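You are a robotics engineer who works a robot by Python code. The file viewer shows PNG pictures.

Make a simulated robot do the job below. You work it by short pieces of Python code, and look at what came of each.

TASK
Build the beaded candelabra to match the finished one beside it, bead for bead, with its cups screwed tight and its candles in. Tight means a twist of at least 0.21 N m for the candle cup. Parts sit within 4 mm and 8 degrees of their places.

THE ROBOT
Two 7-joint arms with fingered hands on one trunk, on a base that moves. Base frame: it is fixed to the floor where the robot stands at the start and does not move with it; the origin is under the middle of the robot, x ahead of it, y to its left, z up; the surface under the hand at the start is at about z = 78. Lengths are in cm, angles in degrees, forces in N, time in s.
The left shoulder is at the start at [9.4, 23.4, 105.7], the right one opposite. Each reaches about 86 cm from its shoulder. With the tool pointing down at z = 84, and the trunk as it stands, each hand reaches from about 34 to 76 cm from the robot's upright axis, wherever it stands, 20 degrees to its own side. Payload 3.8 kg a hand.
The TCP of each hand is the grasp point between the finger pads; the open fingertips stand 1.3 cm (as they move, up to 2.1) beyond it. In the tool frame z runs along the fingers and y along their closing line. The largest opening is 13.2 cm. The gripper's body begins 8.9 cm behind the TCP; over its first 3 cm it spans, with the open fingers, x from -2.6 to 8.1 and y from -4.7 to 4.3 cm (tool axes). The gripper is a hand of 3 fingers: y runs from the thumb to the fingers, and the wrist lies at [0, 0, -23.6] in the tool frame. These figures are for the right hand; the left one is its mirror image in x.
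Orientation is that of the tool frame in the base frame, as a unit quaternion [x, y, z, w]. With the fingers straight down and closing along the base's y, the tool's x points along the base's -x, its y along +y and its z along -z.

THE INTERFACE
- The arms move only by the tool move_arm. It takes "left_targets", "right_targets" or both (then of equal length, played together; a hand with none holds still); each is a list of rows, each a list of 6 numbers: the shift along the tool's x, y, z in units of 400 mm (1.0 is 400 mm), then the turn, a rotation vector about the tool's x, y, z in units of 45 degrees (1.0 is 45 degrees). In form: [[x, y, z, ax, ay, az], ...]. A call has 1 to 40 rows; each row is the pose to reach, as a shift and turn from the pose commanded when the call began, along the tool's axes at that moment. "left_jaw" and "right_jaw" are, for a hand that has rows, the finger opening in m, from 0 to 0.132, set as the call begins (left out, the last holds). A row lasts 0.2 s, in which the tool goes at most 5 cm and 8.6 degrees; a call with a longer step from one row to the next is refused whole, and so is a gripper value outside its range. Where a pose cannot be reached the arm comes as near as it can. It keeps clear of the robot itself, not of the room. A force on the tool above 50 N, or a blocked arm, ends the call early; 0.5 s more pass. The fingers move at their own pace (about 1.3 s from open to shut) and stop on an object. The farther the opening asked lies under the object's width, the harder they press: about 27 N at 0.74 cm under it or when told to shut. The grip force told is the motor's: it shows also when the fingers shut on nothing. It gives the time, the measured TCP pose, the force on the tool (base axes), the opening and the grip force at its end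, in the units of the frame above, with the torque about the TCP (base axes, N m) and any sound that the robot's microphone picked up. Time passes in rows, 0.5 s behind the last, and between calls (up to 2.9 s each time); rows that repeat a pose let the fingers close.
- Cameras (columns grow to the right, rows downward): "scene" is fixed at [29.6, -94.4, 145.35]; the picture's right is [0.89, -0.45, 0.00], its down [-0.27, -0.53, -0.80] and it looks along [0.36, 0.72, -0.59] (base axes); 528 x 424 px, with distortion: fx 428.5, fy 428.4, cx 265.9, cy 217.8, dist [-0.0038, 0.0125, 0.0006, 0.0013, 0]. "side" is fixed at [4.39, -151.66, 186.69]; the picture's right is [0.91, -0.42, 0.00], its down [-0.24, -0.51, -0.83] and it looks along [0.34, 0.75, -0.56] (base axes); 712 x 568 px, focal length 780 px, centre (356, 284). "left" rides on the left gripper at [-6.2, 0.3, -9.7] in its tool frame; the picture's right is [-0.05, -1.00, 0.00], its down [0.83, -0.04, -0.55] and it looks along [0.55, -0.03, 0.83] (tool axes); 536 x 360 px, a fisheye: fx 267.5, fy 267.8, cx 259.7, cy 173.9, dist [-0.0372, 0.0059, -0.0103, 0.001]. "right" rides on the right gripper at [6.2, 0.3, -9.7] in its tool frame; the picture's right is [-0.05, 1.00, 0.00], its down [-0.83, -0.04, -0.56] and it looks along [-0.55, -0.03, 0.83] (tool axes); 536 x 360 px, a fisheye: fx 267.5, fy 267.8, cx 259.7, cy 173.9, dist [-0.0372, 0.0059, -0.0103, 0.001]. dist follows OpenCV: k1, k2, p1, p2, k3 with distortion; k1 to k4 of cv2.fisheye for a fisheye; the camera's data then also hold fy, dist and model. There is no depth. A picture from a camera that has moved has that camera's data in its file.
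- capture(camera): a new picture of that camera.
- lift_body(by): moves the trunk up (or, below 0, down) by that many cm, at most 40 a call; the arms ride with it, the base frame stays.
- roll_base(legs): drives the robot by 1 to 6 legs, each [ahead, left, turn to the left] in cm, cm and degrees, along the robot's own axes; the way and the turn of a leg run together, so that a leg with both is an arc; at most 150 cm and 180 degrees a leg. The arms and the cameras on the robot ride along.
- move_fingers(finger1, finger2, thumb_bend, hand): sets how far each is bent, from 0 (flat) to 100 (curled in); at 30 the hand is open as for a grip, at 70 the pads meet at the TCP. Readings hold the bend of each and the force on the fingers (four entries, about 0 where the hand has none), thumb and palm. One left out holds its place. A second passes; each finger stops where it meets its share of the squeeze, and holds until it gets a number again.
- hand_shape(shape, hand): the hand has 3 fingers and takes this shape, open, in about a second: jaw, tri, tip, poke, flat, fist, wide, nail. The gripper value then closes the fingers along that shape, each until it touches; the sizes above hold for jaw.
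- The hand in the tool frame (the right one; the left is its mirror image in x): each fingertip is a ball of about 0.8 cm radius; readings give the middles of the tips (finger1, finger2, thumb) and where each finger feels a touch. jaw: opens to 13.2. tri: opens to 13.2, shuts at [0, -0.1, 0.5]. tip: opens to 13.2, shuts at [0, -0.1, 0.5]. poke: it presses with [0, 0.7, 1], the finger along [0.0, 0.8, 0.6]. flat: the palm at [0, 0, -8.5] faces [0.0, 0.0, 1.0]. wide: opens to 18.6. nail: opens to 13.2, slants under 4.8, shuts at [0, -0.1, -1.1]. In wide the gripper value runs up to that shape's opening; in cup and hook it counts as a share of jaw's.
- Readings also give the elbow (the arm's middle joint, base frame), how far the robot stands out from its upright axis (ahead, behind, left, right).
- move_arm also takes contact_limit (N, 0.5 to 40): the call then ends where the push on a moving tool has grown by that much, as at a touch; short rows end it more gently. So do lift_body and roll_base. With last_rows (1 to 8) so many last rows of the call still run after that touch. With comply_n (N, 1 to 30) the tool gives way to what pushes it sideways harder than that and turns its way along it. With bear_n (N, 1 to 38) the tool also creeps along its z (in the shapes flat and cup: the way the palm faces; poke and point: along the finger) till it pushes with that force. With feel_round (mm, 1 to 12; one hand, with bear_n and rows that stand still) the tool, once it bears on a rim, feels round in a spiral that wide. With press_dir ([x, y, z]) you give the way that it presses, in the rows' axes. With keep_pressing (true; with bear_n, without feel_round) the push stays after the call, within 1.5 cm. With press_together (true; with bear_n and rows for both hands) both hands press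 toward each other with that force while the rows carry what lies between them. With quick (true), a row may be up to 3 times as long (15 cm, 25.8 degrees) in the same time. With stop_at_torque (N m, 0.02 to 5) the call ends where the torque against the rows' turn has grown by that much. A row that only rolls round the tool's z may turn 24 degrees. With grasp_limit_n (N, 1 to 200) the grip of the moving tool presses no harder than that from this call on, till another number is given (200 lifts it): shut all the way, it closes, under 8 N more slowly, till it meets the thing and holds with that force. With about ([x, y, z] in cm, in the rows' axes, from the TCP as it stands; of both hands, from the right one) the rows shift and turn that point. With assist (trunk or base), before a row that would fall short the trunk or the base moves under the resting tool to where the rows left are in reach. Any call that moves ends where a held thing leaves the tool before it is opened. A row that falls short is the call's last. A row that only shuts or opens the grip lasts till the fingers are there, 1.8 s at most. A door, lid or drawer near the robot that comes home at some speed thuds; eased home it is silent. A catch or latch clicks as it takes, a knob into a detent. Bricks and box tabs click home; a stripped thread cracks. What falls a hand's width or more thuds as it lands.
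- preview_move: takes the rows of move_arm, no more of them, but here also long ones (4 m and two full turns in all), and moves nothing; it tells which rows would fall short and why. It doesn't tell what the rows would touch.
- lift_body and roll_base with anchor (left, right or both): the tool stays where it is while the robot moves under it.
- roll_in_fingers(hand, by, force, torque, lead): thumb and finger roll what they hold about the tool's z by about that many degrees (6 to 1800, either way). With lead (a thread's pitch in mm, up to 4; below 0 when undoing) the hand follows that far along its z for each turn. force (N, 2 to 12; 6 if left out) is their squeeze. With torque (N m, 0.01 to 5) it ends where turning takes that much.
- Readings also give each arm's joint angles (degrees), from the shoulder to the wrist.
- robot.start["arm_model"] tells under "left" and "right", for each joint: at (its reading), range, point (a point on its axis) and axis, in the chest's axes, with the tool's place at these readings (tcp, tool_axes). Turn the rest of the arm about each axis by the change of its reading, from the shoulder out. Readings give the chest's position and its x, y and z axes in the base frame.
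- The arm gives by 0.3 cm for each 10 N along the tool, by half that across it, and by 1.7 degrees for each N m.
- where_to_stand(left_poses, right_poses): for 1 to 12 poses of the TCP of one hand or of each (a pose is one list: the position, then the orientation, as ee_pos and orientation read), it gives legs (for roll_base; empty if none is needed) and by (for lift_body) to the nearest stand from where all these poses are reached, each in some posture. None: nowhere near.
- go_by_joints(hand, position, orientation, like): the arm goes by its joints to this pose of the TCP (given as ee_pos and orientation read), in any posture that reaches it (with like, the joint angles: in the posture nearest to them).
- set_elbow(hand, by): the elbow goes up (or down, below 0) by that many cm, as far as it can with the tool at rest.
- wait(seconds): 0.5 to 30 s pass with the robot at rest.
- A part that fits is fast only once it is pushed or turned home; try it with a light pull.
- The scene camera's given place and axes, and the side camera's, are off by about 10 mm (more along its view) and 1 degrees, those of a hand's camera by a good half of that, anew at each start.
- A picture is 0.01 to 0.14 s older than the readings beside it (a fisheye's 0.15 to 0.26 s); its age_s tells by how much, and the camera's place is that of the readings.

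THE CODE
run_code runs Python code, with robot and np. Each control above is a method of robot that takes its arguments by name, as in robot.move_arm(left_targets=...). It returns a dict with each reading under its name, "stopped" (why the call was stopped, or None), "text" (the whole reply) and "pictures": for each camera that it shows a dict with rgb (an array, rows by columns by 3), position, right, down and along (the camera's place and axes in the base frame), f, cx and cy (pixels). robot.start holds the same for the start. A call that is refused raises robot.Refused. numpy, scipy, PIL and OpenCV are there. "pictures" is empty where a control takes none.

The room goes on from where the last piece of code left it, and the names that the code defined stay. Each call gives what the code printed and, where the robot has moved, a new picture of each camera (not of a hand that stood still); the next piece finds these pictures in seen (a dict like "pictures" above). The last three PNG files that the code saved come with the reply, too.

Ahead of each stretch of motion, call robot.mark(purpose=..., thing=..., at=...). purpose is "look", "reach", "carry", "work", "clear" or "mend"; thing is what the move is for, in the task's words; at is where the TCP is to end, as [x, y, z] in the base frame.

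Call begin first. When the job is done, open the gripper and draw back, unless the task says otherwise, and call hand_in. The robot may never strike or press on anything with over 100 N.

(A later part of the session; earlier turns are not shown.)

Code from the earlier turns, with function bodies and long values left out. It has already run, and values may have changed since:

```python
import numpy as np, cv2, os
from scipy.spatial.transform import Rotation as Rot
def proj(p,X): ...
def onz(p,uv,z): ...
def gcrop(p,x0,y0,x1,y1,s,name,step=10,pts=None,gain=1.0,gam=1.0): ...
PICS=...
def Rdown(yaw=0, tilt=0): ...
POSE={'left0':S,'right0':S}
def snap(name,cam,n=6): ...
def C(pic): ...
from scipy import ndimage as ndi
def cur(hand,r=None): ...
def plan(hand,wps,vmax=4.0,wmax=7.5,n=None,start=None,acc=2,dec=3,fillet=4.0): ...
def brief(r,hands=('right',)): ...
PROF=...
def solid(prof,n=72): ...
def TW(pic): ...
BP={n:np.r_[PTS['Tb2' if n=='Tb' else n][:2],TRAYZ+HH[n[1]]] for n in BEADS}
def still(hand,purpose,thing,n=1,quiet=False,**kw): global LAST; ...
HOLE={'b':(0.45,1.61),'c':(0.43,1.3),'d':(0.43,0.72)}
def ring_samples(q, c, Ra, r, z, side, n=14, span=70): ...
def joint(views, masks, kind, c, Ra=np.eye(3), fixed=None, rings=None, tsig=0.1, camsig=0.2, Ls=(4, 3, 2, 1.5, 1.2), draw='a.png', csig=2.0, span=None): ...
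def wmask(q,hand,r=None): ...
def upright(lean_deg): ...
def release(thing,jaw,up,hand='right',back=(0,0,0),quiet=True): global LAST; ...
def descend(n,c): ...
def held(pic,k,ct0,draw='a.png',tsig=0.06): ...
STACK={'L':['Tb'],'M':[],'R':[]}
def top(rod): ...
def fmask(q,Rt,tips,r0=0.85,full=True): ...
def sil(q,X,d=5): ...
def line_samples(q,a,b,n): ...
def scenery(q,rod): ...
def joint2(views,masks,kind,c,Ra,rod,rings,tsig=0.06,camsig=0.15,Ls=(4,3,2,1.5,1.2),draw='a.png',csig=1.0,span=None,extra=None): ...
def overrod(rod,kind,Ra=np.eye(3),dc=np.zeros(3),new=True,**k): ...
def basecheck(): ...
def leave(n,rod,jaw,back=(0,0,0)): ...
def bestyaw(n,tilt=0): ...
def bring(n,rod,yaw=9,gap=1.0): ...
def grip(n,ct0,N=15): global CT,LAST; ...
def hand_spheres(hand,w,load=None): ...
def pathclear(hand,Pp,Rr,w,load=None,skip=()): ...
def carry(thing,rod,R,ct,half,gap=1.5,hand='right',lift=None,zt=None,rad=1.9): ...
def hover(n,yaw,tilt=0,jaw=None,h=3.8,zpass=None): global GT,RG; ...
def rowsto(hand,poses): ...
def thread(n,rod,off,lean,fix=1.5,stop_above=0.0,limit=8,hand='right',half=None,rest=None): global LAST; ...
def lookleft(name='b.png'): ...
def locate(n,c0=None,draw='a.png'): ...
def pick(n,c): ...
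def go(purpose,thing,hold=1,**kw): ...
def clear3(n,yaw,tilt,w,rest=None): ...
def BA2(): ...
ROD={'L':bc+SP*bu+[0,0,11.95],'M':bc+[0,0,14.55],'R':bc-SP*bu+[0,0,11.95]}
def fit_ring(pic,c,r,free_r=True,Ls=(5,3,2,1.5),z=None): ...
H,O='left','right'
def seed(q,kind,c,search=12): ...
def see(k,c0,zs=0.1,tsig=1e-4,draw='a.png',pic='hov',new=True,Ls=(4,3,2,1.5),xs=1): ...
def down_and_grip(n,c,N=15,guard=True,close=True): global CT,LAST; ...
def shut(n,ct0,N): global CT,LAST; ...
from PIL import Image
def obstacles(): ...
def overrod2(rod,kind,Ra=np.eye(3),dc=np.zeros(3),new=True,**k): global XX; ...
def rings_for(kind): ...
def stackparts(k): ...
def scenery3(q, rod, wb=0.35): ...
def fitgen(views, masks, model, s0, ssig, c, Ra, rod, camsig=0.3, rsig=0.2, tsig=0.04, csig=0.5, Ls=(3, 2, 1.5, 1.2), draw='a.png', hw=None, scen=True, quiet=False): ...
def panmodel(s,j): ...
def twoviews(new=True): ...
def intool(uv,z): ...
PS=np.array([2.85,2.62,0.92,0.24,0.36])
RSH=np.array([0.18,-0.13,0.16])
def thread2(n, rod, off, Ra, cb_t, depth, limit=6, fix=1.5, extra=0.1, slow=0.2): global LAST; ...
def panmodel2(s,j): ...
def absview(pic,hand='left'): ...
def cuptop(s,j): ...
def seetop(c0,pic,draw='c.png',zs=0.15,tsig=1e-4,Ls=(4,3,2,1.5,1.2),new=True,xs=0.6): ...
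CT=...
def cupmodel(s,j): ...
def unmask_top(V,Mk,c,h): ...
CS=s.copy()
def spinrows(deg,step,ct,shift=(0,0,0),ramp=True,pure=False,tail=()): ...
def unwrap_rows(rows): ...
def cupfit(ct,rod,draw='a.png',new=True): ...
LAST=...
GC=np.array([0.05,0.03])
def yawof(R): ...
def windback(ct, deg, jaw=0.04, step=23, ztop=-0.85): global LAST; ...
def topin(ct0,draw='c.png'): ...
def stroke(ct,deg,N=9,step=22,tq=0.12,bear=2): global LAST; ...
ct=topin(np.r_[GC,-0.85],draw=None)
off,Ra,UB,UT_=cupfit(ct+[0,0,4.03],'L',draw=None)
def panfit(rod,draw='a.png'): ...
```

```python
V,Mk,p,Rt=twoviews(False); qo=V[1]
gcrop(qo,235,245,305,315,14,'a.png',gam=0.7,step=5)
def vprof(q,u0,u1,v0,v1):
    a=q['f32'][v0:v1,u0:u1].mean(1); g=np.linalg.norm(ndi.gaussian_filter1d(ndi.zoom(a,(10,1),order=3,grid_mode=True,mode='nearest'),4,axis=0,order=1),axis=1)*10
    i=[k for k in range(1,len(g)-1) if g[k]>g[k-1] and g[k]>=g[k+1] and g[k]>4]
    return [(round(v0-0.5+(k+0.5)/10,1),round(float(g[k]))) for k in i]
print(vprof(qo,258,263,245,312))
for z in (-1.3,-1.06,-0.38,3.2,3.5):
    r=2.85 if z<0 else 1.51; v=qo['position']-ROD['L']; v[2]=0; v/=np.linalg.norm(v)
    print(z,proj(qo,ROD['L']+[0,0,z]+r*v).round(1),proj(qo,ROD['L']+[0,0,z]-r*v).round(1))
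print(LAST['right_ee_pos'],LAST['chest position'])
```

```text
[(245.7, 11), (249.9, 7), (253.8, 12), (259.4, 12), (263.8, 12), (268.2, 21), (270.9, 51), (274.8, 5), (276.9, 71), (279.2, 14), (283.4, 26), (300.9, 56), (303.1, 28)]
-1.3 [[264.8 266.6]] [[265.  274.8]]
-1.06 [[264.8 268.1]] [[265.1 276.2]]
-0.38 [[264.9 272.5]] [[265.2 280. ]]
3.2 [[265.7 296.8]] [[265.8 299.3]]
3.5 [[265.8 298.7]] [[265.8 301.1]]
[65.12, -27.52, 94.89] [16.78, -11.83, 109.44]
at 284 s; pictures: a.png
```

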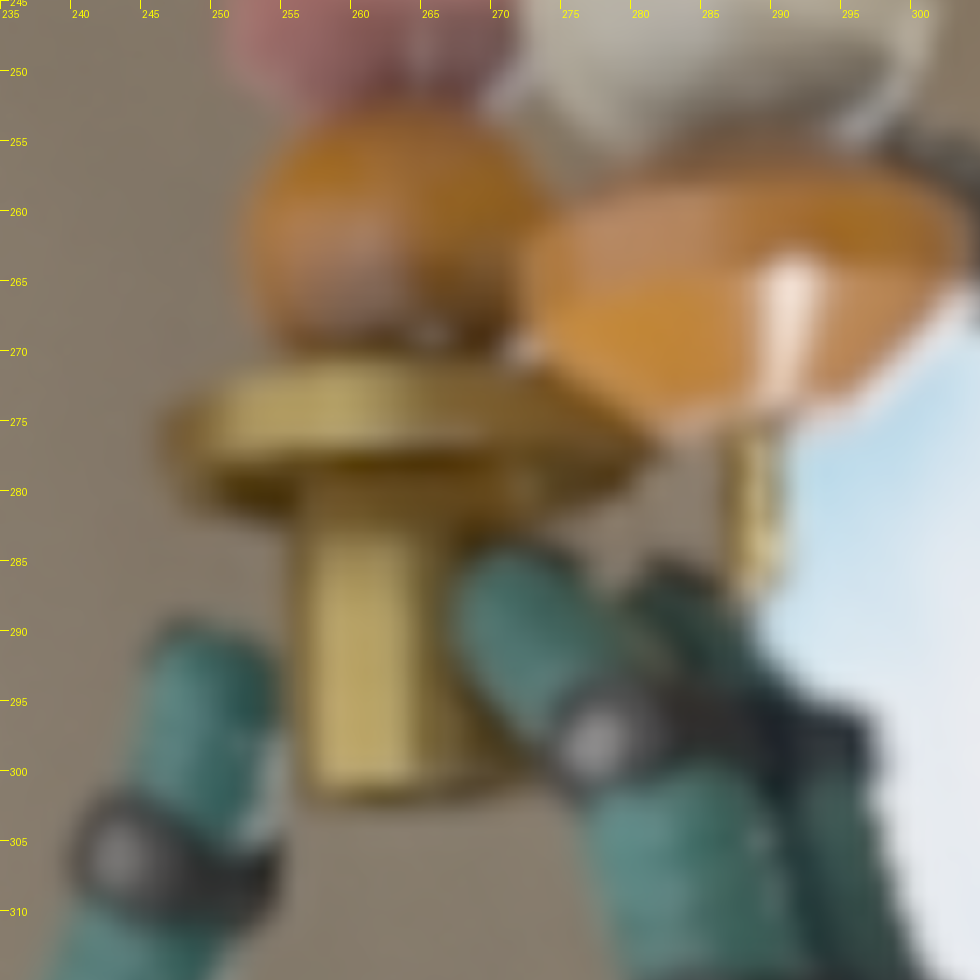

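```python
stroke(np.array([0.11,0.15,-1.0]),325)
snap('ho','right'); qo=C('ho'); print(vprof(qo,258,263,262,312)); print(LAST['text'][-600:])
ct=topin(np.r_[GC,-1.0],draw=None)
```

```text
t 288.2 stopped: None
left [50.54, 1.39, 95.56] yaw -165.6 z [-0.004, -0.002, -1.0] F [-3.0, 1.3, 3.2] T [-0.03, 0.01, 0.04] w 2.0 g 9.4 q [97.1, 60.1, -44.8, 128.2, -78.2, 108.1, -164.2]
["left joints allow a turn about the tool's z of: [10.0, -340.0]"]
   [[-1.2, 1.88, 0.49], [1.2, 1.92, 0.37], [-0.02, -1.91, 0.39]] [4.7, 3.8, 0.1, 0.1, 9.7, 0.1]
[(262.9, 13), (267.1, 23), (269.6, 59), (275.6, 67), (277.9, 14), (281.1, 8), (283.1, 24), (285.4, 18), (291.9, 15), (294.4, 5), (298.1, 23)]
.2
right_shape: jaw
right_bend: [35.0, 35.0, 36.0]
right_finger forces: [0.0, 0.0, 0.0, 0.0, 0.0, 0.0]
right_fingertips: [[1.25, 6.63, 0.55], [-1.21, 6.52, 0.55], [0.02, -6.67, 0.49]]
right_joint angles: [96.1, 60.8, -49.1, 87.6, 107.4, -98.5, -157.7]
right_elbow: [47.34, -54.18, 108.69]
left joints allow a turn about the tool's z of: [10.0, -340.0]
trunk travel left (down, up): [-39.4, 8.8]
robot x, y, heading: [12.9, -11.67, -0.4]
stands out: [62.2, 28.0, 48.8, 49.5]
chest position: [16.78, -11.82, 109.42]
chest axes: [[0.9082, -0.0064, -0.4186], [0.0071, 1.0, 0.0], [0.4185, -0.003, 0.9082]]
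  cup top in tool [ 0.04  0.06 -0.99]
at 288 s; pictures: scene, left, side
```

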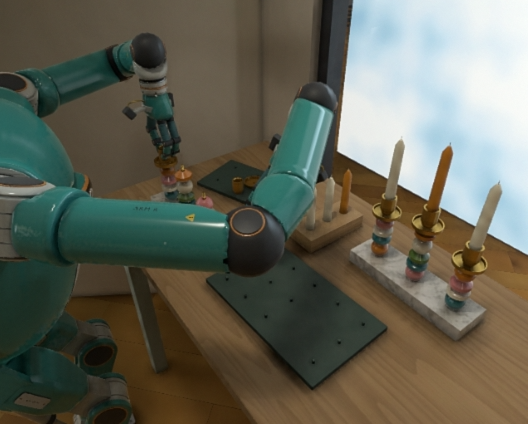

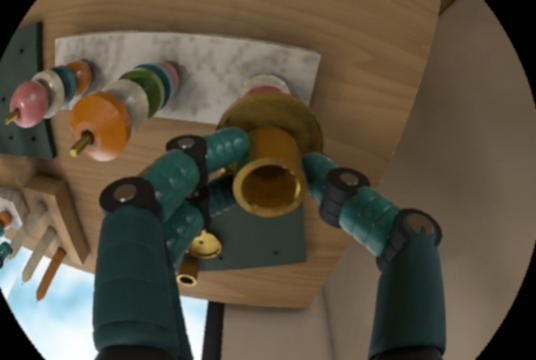

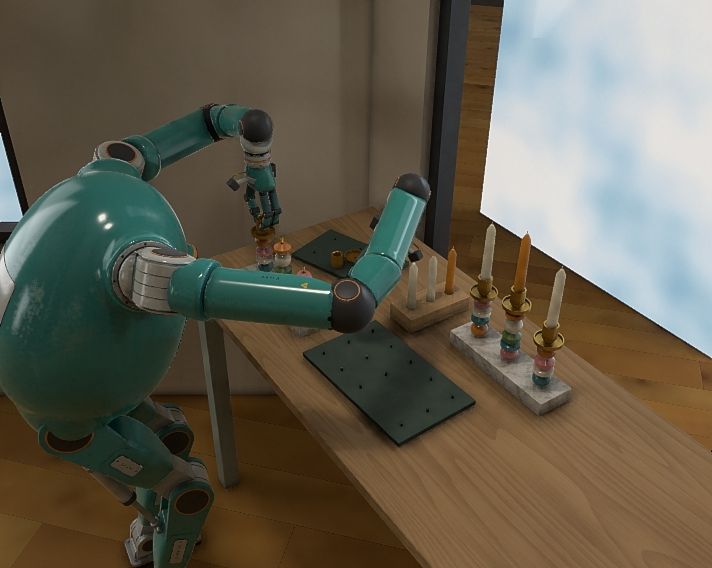

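```python
windback(ct,325)
ct=topin(np.r_[GC,-0.85],draw=None)
snap('ho','right'); qo=C('ho'); print(vprof(qo,258,263,262,312)); gcrop(qo,235,245,305,315,14,'a.png',gam=0.7,step=5)
```

```text
t 292.8 stopped: None
left [50.88, 1.49, 95.56] yaw 159.6 z [0.001, 0.004, -1.0] F [0.3, 0.0, 0.8] T [-0.02, 0.02, 0.02] w 3.9 g 0.0 q [123.6, 70.7, -78.1, 128.8, -71.3, 86.0, 155.0]
["left joints allow a turn about the tool's z of: [330.0, -20.0]"]
  cup top in tool [-0.02  0.08 -0.9 ]
[(263.1, 10), (267.2, 22), (269.8, 51), (275.8, 69), (278.1, 16), (281.8, 26), (299.4, 45), (301.6, 19)]
at 293 s; pictures: scene, left, side, a.png
```

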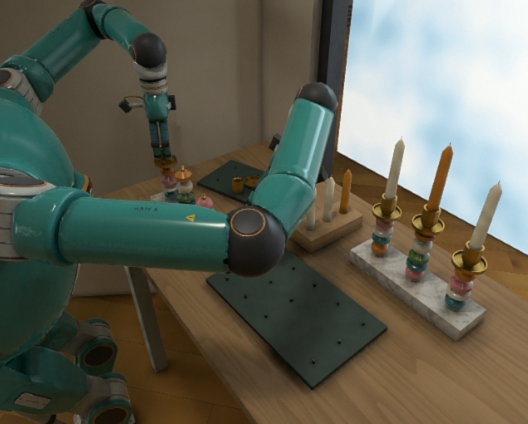

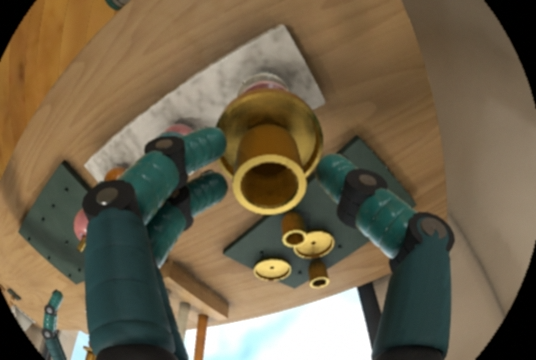

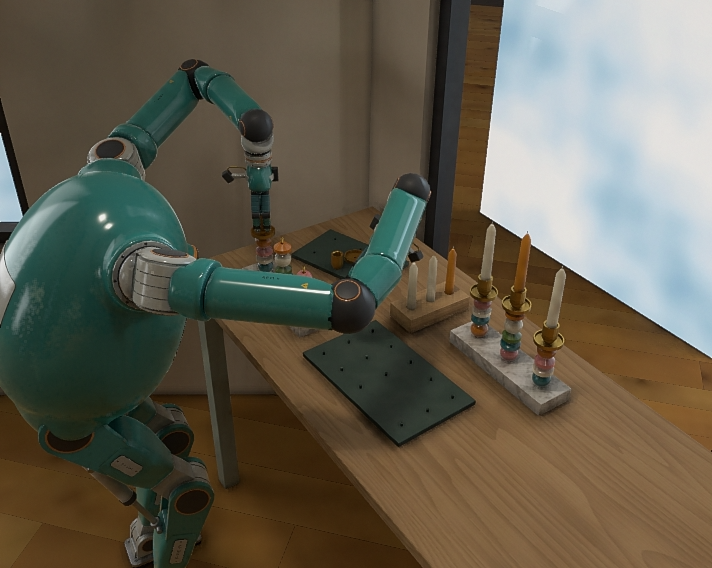

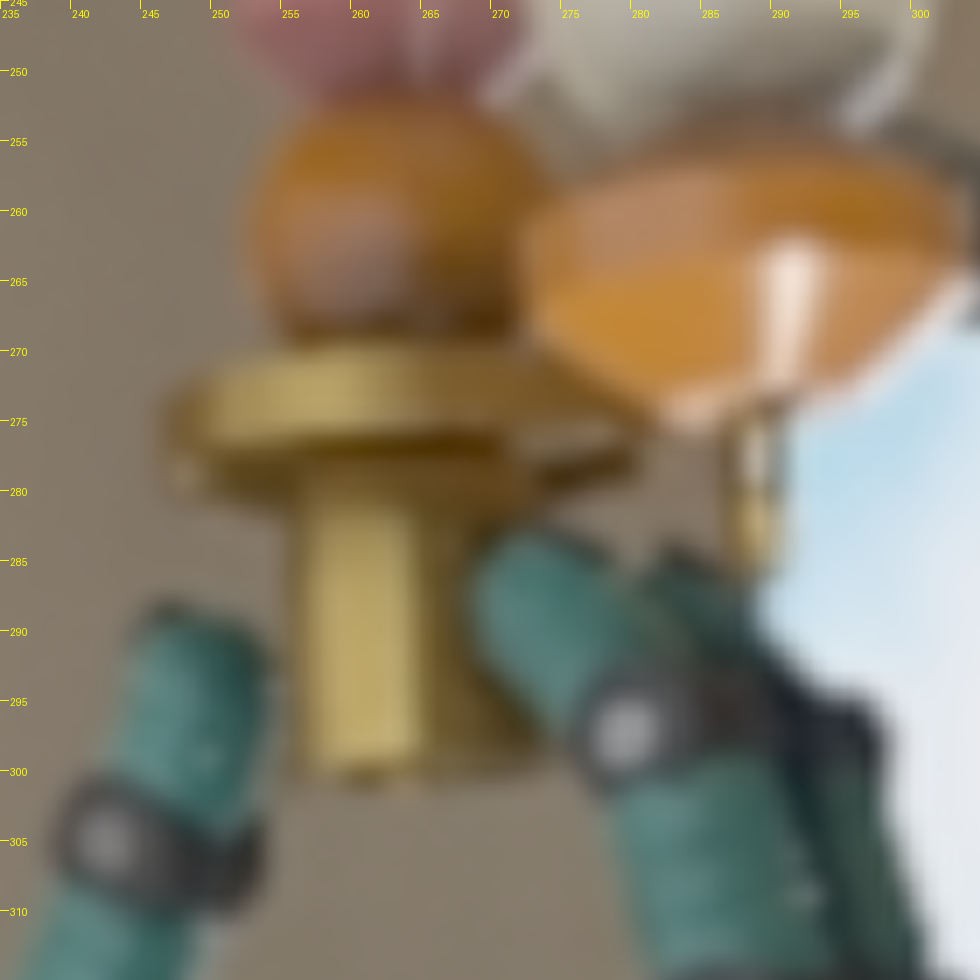

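```python
stroke(ct,325)
if LAST['stopped'] is None:
    ct=topin(np.r_[GC,-0.9],draw=None); windback(ct,325); ct=topin(np.r_[GC,-0.85],draw=None)
    snap('ho','right'); qo=C('ho'); print(vprof(qo,258,263,262,312))
```

```text
t 298.4 stopped: None
left [50.68, 1.38, 95.32] yaw -165.2 z [-0.002, -0.002, -1.0] F [-1.9, 1.9, 2.3] T [0.04, -0.02, 0.02] w 2.18 g 8.5 q [97.1, 60.0, -44.9, 128.4, -78.5, 108.0, -163.7]
["left joints allow a turn about the tool's z of: [10.0, -340.0]"]
   [[-1.23, 1.79, 0.57], [1.17, 1.78, 0.44], [-0.01, -1.96, 0.43]] [5.4, 4.4, 0.0, 0.0, 10.4, 0.1]
  cup top in tool [ 0.07  0.01 -1.02]
t 303.1 stopped: None
left [50.62, 1.47, 95.48] yaw 159.7 z [0.011, 0.002, -1.0] F [0.0, -1.6, -0.5] T [0.01, 0.02, 0.02] w 3.91 g 0.0 q [120.8, 70.0, -77.0, 129.5, -73.3, 86.0, 156.1]
["left joints allow a turn about the tool's z of: [330.0, -20.0]"]
  cup top in tool [ 0.06 -0.1  -0.94]
[(263.2, 12), (267.9, 22), (270.4, 56), (275.9, 61), (279.1, 18), (281.6, 25), (285.4, 11), (296.4, 4), (298.9, 44), (301.1, 13)]
at 303 s; pictures: scene, side
```

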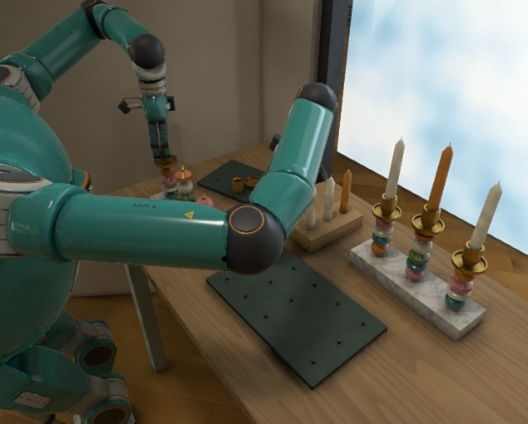

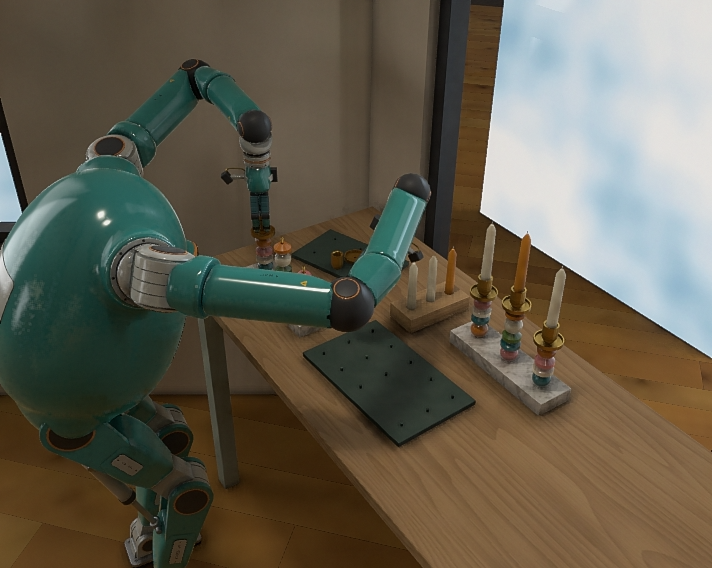

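```python
stroke(ct,325,step=18)
print(LAST['text'].split('right_ee_pos')[0])
```

```text
t 307.1 stopped: stopped in row 16 (left hand): the torque grew by the amount asked; the commanded pose is now the measured one
left [50.64, 1.23, 95.28] yaw -59.7 z [0.005, 0.001, -1.0] F [-1.1, -2.5, 0.4] T [-0.02, 0.02, 0.0] w 2.08 g 9.2 q [102.7, 64.0, -54.9, 128.8, -77.8, 100.0, -59.9]
["left joints allow a turn about the tool's z of: [110.0, -230.0]", 'stopped in row 16 (left hand): the torque grew by the amount asked; the commanded pose is now the measured one']
   [[-1.2, 1.78, 0.47], [1.2, 1.77, 0.54], [0.01, -1.99, 0.42]] [3.8, 4.6, 0.0, 0.0, 9.7, 0.0]
t: 307.1
left_ee_pos: [50.64, 1.23, 95.28]
left_orientation: [0.498, 0.867, 0.002, 0.002]
left_force: [-1.1, -2.5, 0.4]
left_torque: [-0.02, 0.02, 0.0]
left_width: 2.08
left_gripper_force: 9.2
left_shape: jaw
left_bend: [64.0, 64.0, 64.0]
left_finger forces: [3.8, 4.6, 0.0, 0.0, 9.7, 0.0]
left_fingertips: [[-1.2, 1.78, 0.47], [1.2, 1.77, 0.54], [0.01, -1.99, 0.42]]
left_touch: [[-0.92, 1.21, 0.53], [0.71, 1.26, 0.47], [-0.02, -1.38, 0.43]]
left_joint angles: [102.7, 64.0, -54.9, 128.8, -77.8, 100.0, -59.9]
left_elbow: [47.68, 30.63, 113.23]
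at 307 s; pictures: scene, left, side
```

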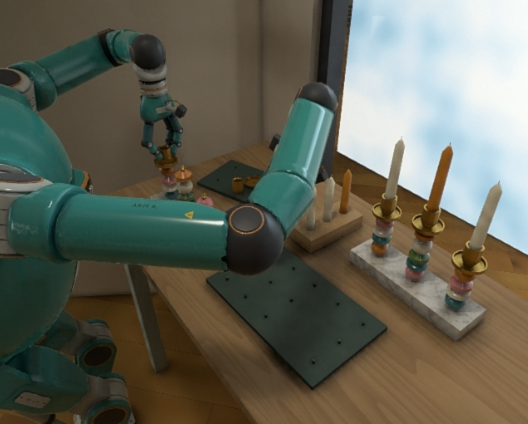

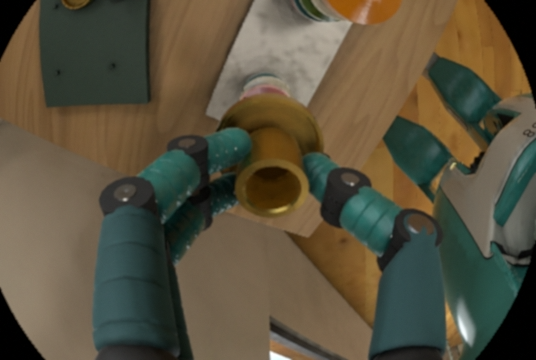

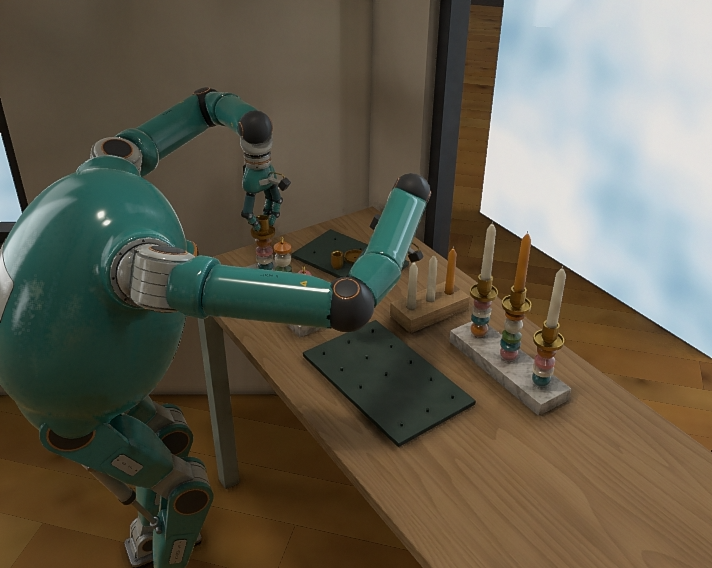

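```python
def tighten(tq=0.30,step=2.0,n=36,N=25):
    global LAST
    p,R=cur(H); y0=yawof(R); F=np.array(LAST[H+'_force']); sh=np.r_[F[:2]*0.015,0]; c=p+sh+R@np.r_[GC,0]
    poses=[(p+sh,R)]*2+[(c-R2@np.r_[GC,0],R2) for i in range(n) for R2 in [R@Rot.from_rotvec([0,0,np.radians(step*(i+1))]).as_matrix()]]
    robot.mark(purpose='work',thing='candle cup',at=[round(float(v),2) for v in p])
    LAST=robot.move_arm(**{H+'_targets':rowsto(H,poses),H+'_jaw':0.0},grasp_limit_n=N,stop_at_torque=tq); brief(LAST,[H])
    print('  turned %.1f'%((y0-yawof(cur(H)[1])+180)%360-180),LAST[H+'_fingertips'],LAST[H+'_finger forces'])
tighten()
```

```text
t 318.2 stopped: None
left [50.56, 1.28, 95.28] yaw -131.2 z [0.004, -0.0, -1.0] F [-3.4, 2.3, 2.6] T [0.0, -0.04, 0.28] w 2.14 g 24.6 q [101.9, 63.8, -53.3, 129.1, -77.8, 101.0, -130.9]
["left joints allow a turn about the tool's z of: [40.0, -310.0]"]
  turned 71.5 [[-1.22, 1.66, 0.44], [1.2, 1.77, 0.54], [-0.08, -1.98, 0.34]] [11.6, 16.1, 0.0, 0.0, 27.0, 0.1]
at 318 s; pictures: scene, left, side
```

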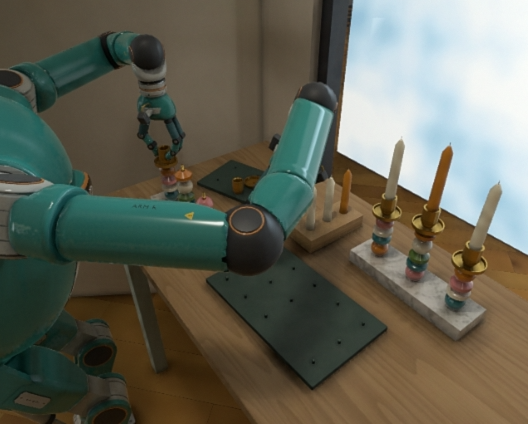

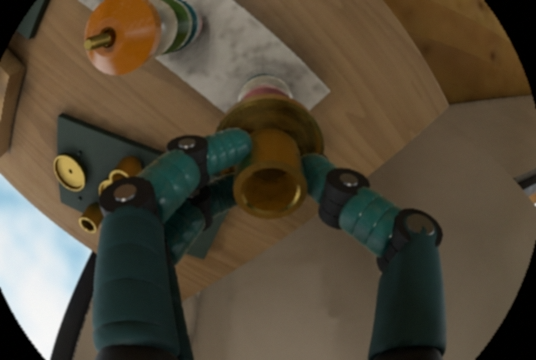

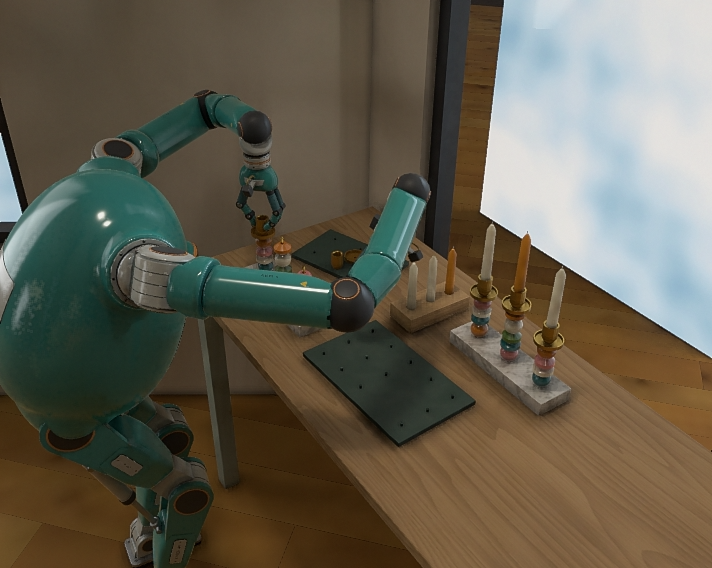

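```python
r=robot.capture(camera='right'); print([k for k in r.keys()][:12], r.get('left_torque'))
snap('ho','right'); qo=C('ho'); qo['position']=qo['position']+RSH
gcrop(qo,230,80,370,310,5,'a.png',gam=0.8,pts=np.vstack([u[w>0] for _,u,_,w in scenery3(qo,'L')]))
```

```text
['stopped', 'text', 'taken', 'pictures'] None
at 318 s; pictures: a.png
```

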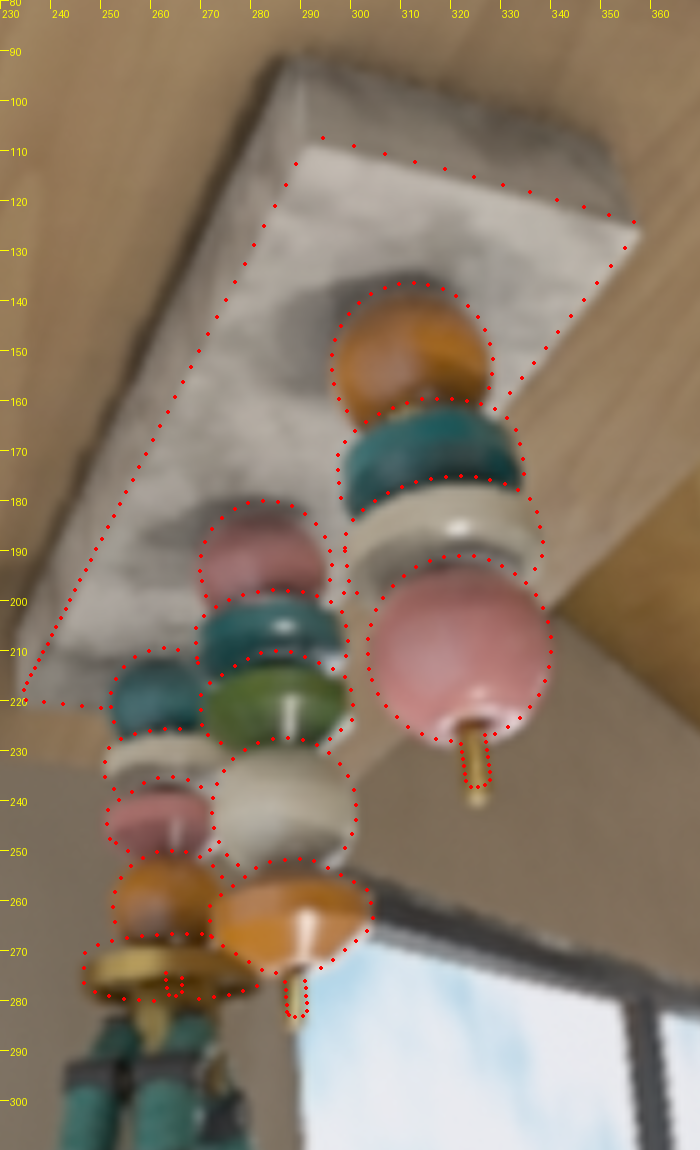

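```python
p,R=cur('left'); robot.mark(purpose='work',thing='candle cup',at=[round(float(v),2) for v in p])
sh=R.T@np.array([-0.03,0.02,0])/40
LAST=robot.move_arm(left_targets=[[float(sh[0]),float(sh[1]),0,0,0,a/45] for a in (3,6,9,12)],stop_at_torque=0.1); brief(LAST,['left']); print(LAST['left_fingertips'],LAST['left_finger forces'])
```

```text
t 319.4 stopped: None
left [50.57, 1.32, 95.28] yaw -143.4 z [0.005, -0.003, -1.0] F [-3.6, 1.6, 2.9] T [0.0, 0.0, 0.28] w 2.16 g 25.3 q [100.7, 63.5, -52.9, 129.1, -78.5, 101.2, -143.2]
["left joints allow a turn about the tool's z of: [30.0, -320.0]"]
[[-1.22, 1.66, 0.44], [1.2, 1.77, 0.54], [-0.08, -1.98, 0.34]] [11.9, 16.4, 0.0, 0.0, 27.2, 0.0]
at 319 s; pictures: scene, left, side
```

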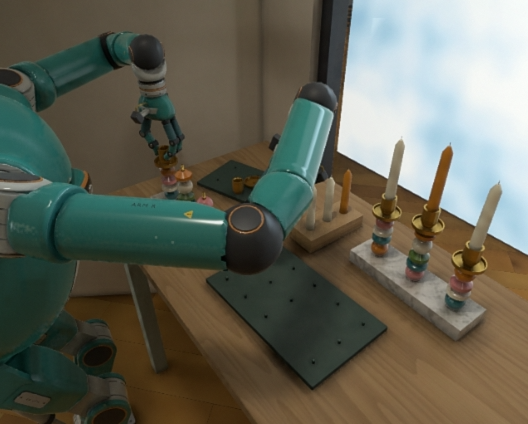

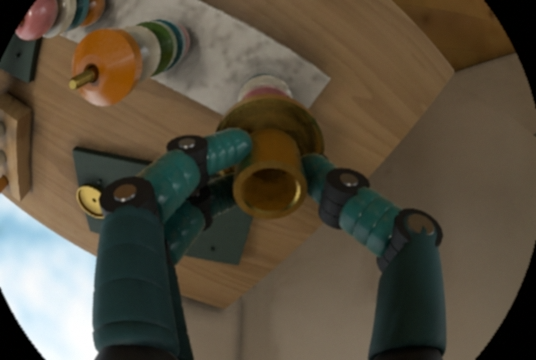

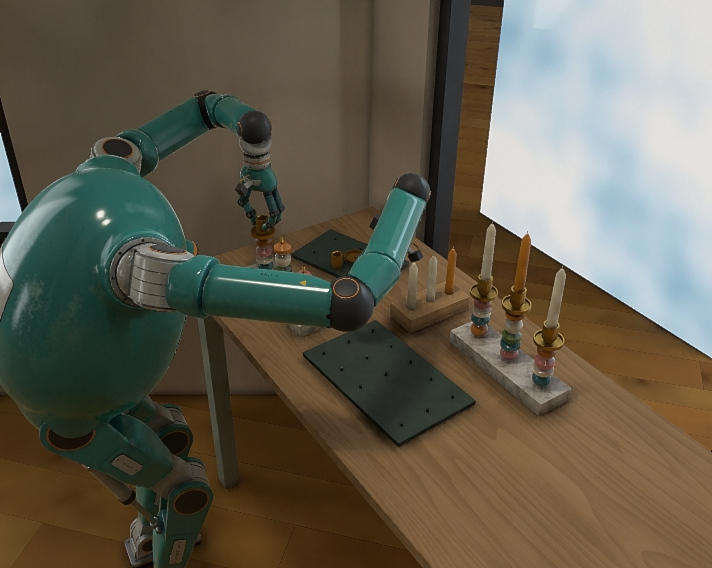

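```python
STACK['L'].append('_u1'); BP['_u2']=np.array([68.67,-1.28,83.43-2.02]); BP['_u3'][2]=83.43-2.02; RSH=np.array([0.2,-0.13,0.0])
def handgap(Pp,Rr,w,hand='left'):
    o='right' if hand=='left' else 'left'; po,Ro=cur(o); So=hand_spheres(o,LAST[o+'_width']); Xo=po+So[:,:3]@Ro.T
    el=np.array(LAST[o+'_elbow']); wr=po+Ro@[0,0,-23.6]; Xo=np.vstack([Xo,np.linspace(wr,el,8)]); ro=np.r_[So[:,3],[5.0]*8]
    S=hand_spheres(hand,w); return round(float(min((np.linalg.norm((p+S[:,:3]@R.T)[:,None]-Xo[None],axis=2)-S[:,3][:,None]-ro[None]).min() for p,R in zip(Pp,Rr))),1)
print('gap to right hand at R, all yaws',handgap([ROD['R']+[0,0,2.5]]*24,[Rdown(y) for y in range(0,360,15)],4),'at p3',handgap([BP['_p3']+[0,0,z] for z in (0.7,5,14)],[Rdown(-82)]*3,8))
print([(y,clear3('_p3',y,0,8.0)) for y in range(-120,-40,10)])
release('candle cup',0.045,3.4,hand='left')
p,R0=cur('left'); RG=Rdown(-80); tgt=np.r_[BP['_p3'][:2],85.6]-RG@[0.05,0.05,0]
d=tgt-p; d[2]=0; u=d/np.linalg.norm(d)
wps=[(p+u*12+[0,0,0.6],None,6.0),(tgt+[0,0,3.5]-u*0.8,RG,3.5),(tgt,RG)]
_,Pp,Rr=plan('left',wps); print('gap',handgap(Pp,Rr,8))
go('reach','drip pan',left=wps,left_jaw=0.08,need=0.7)
snap('hov','left'); Image.fromarray(PICS['hov'][1]['rgb']).crop((170,50,370,230)).resize((1000,900),Image.LANCZOS).save('a.png')
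```

```text
gap to right hand at R, all yaws 6.3 at p3 9.1
[(-120, 1.4), (-110, 2.3), (-100, 3.2), (-90, 3.2), (-80, 2.6), (-70, 1.8), (-60, 1.0), (-50, -0.1)]
t 321.9 stopped: None
left [50.67, 1.45, 98.71] yaw -143.9 z [0.007, -0.002, -1.0] F [-0.5, 0.1, 0.4] T [-0.01, 0.04, 0.01] w 4.5 g 0.0 q [109.2, 65.9, -54.7, 127.1, -71.7, 101.1, -144.5]
["left joints allow a turn about the tool's z of: [30.0, -320.0]"]
gap 9.2
  room left {'cupL': (1.2, 2)}
t 324.6 stopped: None
left [77.7, -7.71, 85.48] yaw -79.8 z [0.001, 0.004, -1.0] F [-0.3, 0.3, 0.0] T [0.01, -0.01, -0.01] w 7.8 g 0.0 q [110.3, 26.4, -71.7, 45.4, -93.4, 90.1, -127.0]
["left joints allow a turn about the tool's z of: [40.0, -300.0]"]
  left rows 12 err [ 0.06 -0.14 -0.12]
at 325 s; pictures: scene, left, side, a.png
```

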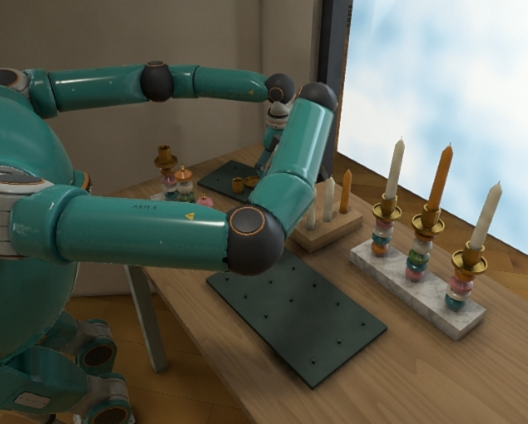

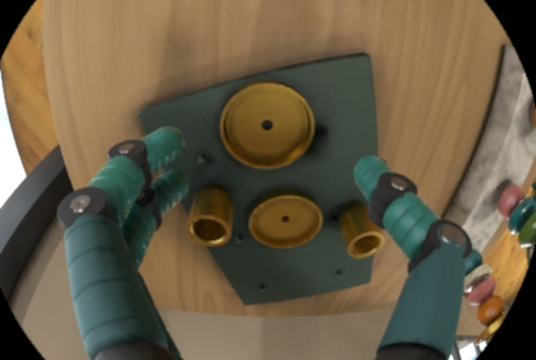

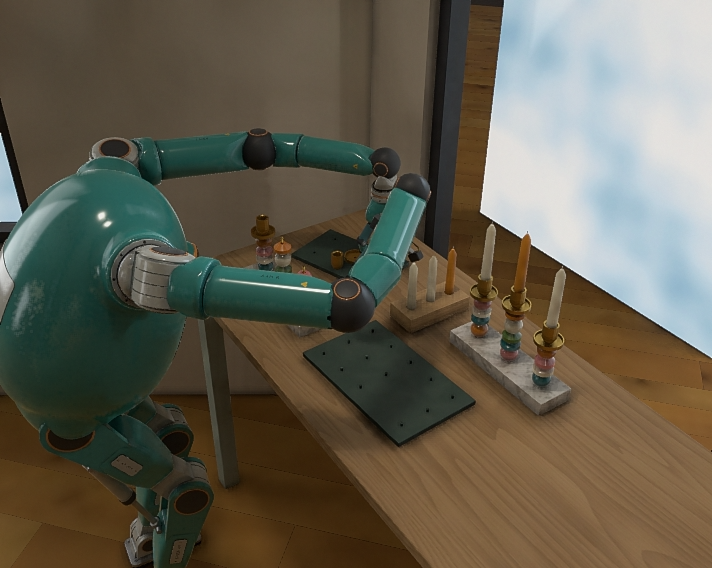

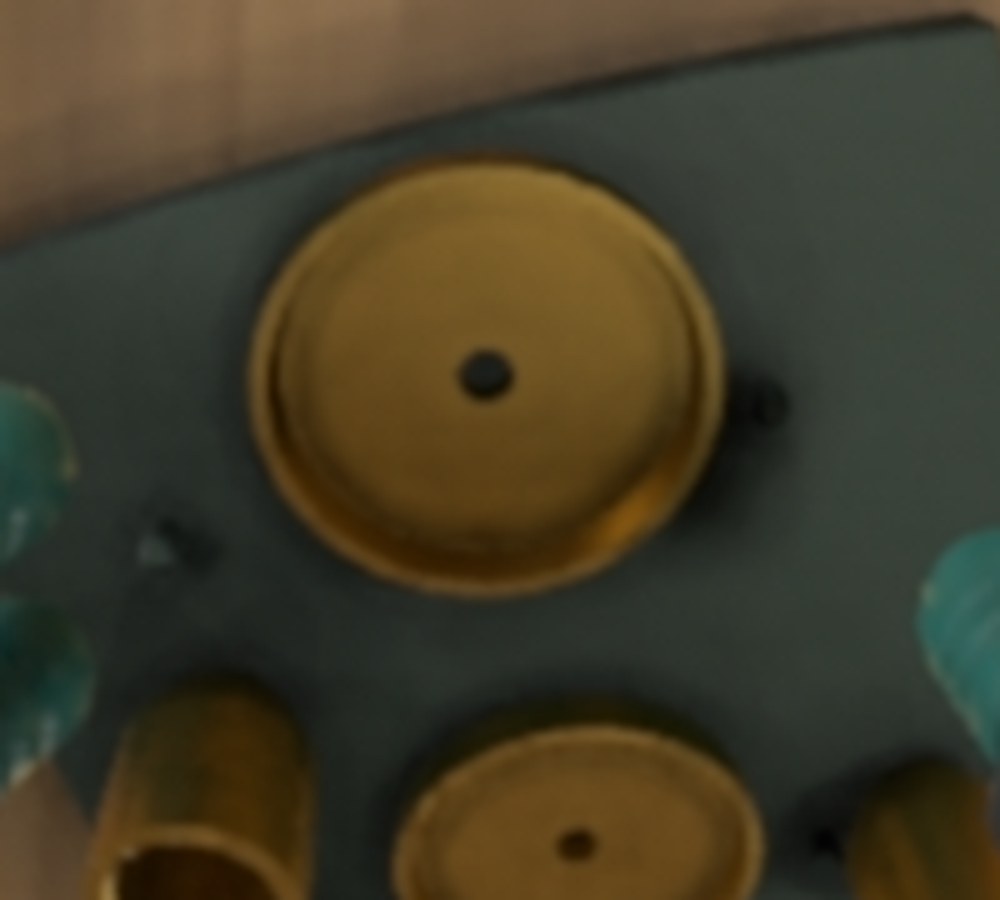

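```python
def panmodel0(s,j):
    a,b,c_=panmodel(s,0); return a,[r for r in b if not(r[1]==0)],None
def seepan(c0,pic,draw='c.png',zs=0.25,tsig=1e-4,new=True,Ls=(4,3,2,1.5,1.2)):
    if new: snap(pic,H)
    q,Rt=TW(pic); m=fmask(q,Rt,POSE[pic][H+'_fingertips']); HOLE['p']=(0.33,0.24)
    c,Ra,x,s=fitgen([q],[m],panmodel0,PS,[1e-4]*5,seed(q,'p',np.array(c0,float),10),np.eye(3),None,camsig=1e-4,tsig=tsig,csig=np.array([0.6,0.6,zs]),Ls=Ls,draw=draw,scen=False,hw=1.7)
    return c,Rt,Ra
p,R=cur('left'); c,Rt,Ra=seepan(np.r_[BP['_p3'][:2],79.72]-p,'hov',new=False,tsig=0.05); print(c+p)
q,m=absview('hov'); gcrop(q,180,100,380,300,6,'a.png',gam=0.55)
for uv in [(323,131),(201,160),(204,156),(240,240),(336,218),(263,286),(339,272)]:
    print(uv,[ (onz(q,np.array(uv,float),z)[0]).round(2).tolist() for z in (79.3,80.0)], Rt.T@(onz(q,np.array(uv,float),79.8)[0]-p-c))
```

```text
fit: [-0.03  0.12 -5.94] lean [-0.84  2.08] cams [[-0.0, -0.0, 0.0]] shape [2.85 2.62 0.92 0.24 0.36] res 0.16
[77.67 -7.59 79.54]
(323, 131) [[73.88, -7.85, 79.3], [74.13, -8.12, 80.0]] [ 0.19 -3.63 -0.27]
(201, 160) [[81.46, -3.81, 79.3], [81.38, -4.26, 80.0]] [ 2.75  4.29 -0.24]
(204, 156) [[81.28, -4.18, 79.3], [81.21, -4.61, 80.0]] [ 2.42  4.06 -0.24]
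(240, 240) [[77.29, 3.65, 79.3], [77.4, 2.87, 80.0]] [10.56  1.59 -0.21]
(336, 218) [[69.92, -0.65, 79.3], [70.35, -1.24, 80.0]] [ 7.73 -6.17 -0.24]
(263, 286) [[73.49, 10.76, 79.3], [73.77, 9.66, 80.0]] [17.99 -0.81 -0.18]
(339, 272) [[66.07, 6.86, 79.3], [66.67, 5.93, 80.0]] [15.54 -8.56 -0.21]
at 325 s; pictures: c.png, a.png
```

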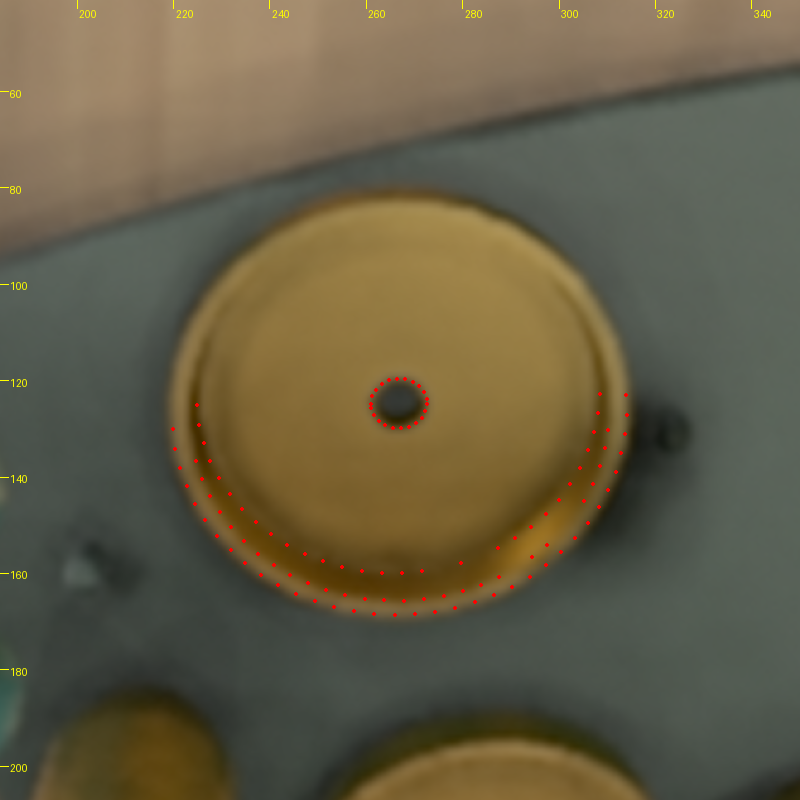

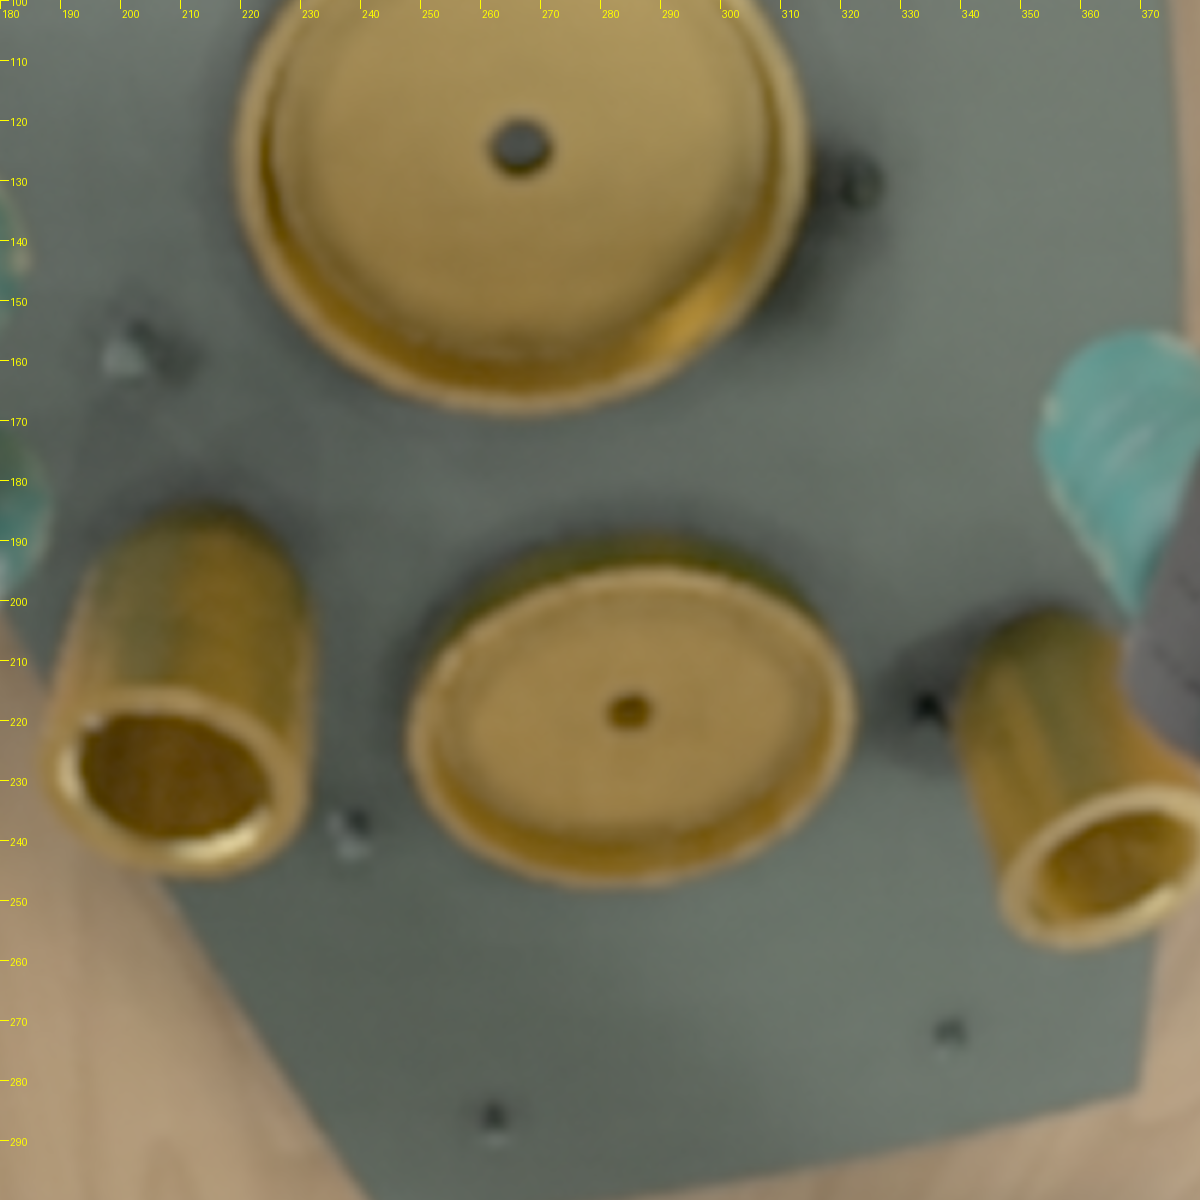

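```python
c,Rt,Ra=seepan(c,'hov',new=False,draw=None); print(c+p)
PT=np.array([0.03,0.08,1.2])
def pan_grip(n,c,N=15):
    global CT,LAST
    p,R=cur(H); d=c-RG@PT
    go('reach','drip pan',**{H:[(p+[d[0],d[1],-3.0],RG,0.8),(p+d+[0,0,0.9],RG)]},vmax=1.2,acc=1,dec=0,hold=0,need=0.5,skip=(n,))
    p2,_=cur(H); cc,Rt,_=seepan(p+c-p2,'pre',draw=None); d2=cc-RG@PT; print('  rest of the way',d2)
    if np.abs(d2[:2]).max()>0.7 or not -1.5<d2[2]<-0.3: raise RuntimeError('off')
    go('reach','drip pan',**{H:[(p2+d2,RG)]},vmax=0.35,acc=0,dec=0,contact_limit=3)
def pan_down(n,c):
    p,R=cur(H); d=c-RG@PT
    go('reach','drip pan',**{H:[(p+[d[0],d[1],-2.8],RG,0.8),(p+d,RG)]},vmax=0.5,acc=0,dec=1,contact_limit=3,need=0.5,skip=(n,))
    cc,Rt,_=seepan(RG@PT,'pre'); ct0=Rt.T@cc; print('  before closing',ct0); return ct0
def pan_shut(ct0,N=15):
    global CT,LAST
    still(H,'reach','drip pan',n=2,**{H+'_jaw':0.0},grasp_limit_n=N)
    if LAST[H+'_finger forces'][4]<N*0.4: LAST=robot.wait(seconds=0.5); print('  waited',LAST[H+'_finger forces'],LAST[H+'_fingertips'])
    c,Rt,Ra=seepan(cur(H)[1]@ct0,'post',tsig=0.04,draw='b.png'); CT=Rt.T@c; print('  held',CT,LAST[H+'_touch'])
RG=Rdown(-107)
ct0=pan_down('_p3',c)
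if np.all(np.abs(ct0-PT)<[0.35,0.4,0.2]): pan_shut(ct0)
```

```text
fit: [-0.03  0.12 -5.98] lean [-0.  0.] cams [[-0.0, 0.0, 0.0]] shape [2.85 2.62 0.92 0.24 0.36] res 0.20
[77.67 -7.59 79.5 ]
  room left {}
t 327.1 stopped: None
left [77.43, -7.39, 80.86] yaw -106.7 z [-0.002, -0.001, -1.0] F [0.6, -0.4, 0.6] T [0.0, -0.06, 0.01] w 7.8 g 0.1 q [106.5, 25.6, -73.2, 45.2, -94.3, 85.7, -154.3]
["left joints allow a turn about the tool's z of: [10.0, -330.0]"]
  left rows 11 err [-0.16  0.21  0.16]
  fit: [-0.01 -0.02 -1.16] lean [0. 0.] cams [[0.0, 0.0, -0.0]] shape [2.85 2.62 0.92 0.24 0.36] res 0.21
  before closing [-0.02 -0.    1.16]
t 329.4 stopped: None
left [77.45, -7.41, 80.84] yaw -106.7 z [-0.002, -0.001, -1.0] F [0.2, -0.5, 1.0] T [-0.04, -0.08, 0.01] w 4.93 g 14.9 q [106.5, 25.7, -73.2, 45.3, -94.3, 85.6, -154.2]
["left joints allow a turn about the tool's z of: [10.0, -330.0]"]
  tips [[-1.24, 3.57, 0.48], [1.23, 3.53, 0.54], [0.01, -2.92, 0.41]] ff [7.7, 7.5, 0.0, 0.1, 13.2, 0.1]
  fit: [ 0.26 -0.1  -1.06] lean [1.41 0.38] cams [[0.0, 0.0, -0.0]] shape [2.85 2.62 0.92 0.24 0.36] res 0.17
  held [-0.02  0.28  1.06] [[-1.11, 3.12, 0.59], [0.9, 3.08, 0.59], [-0.12, -2.44, 0.42]]
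at 329 s; pictures: scene, left, side, c.png, b.png
```

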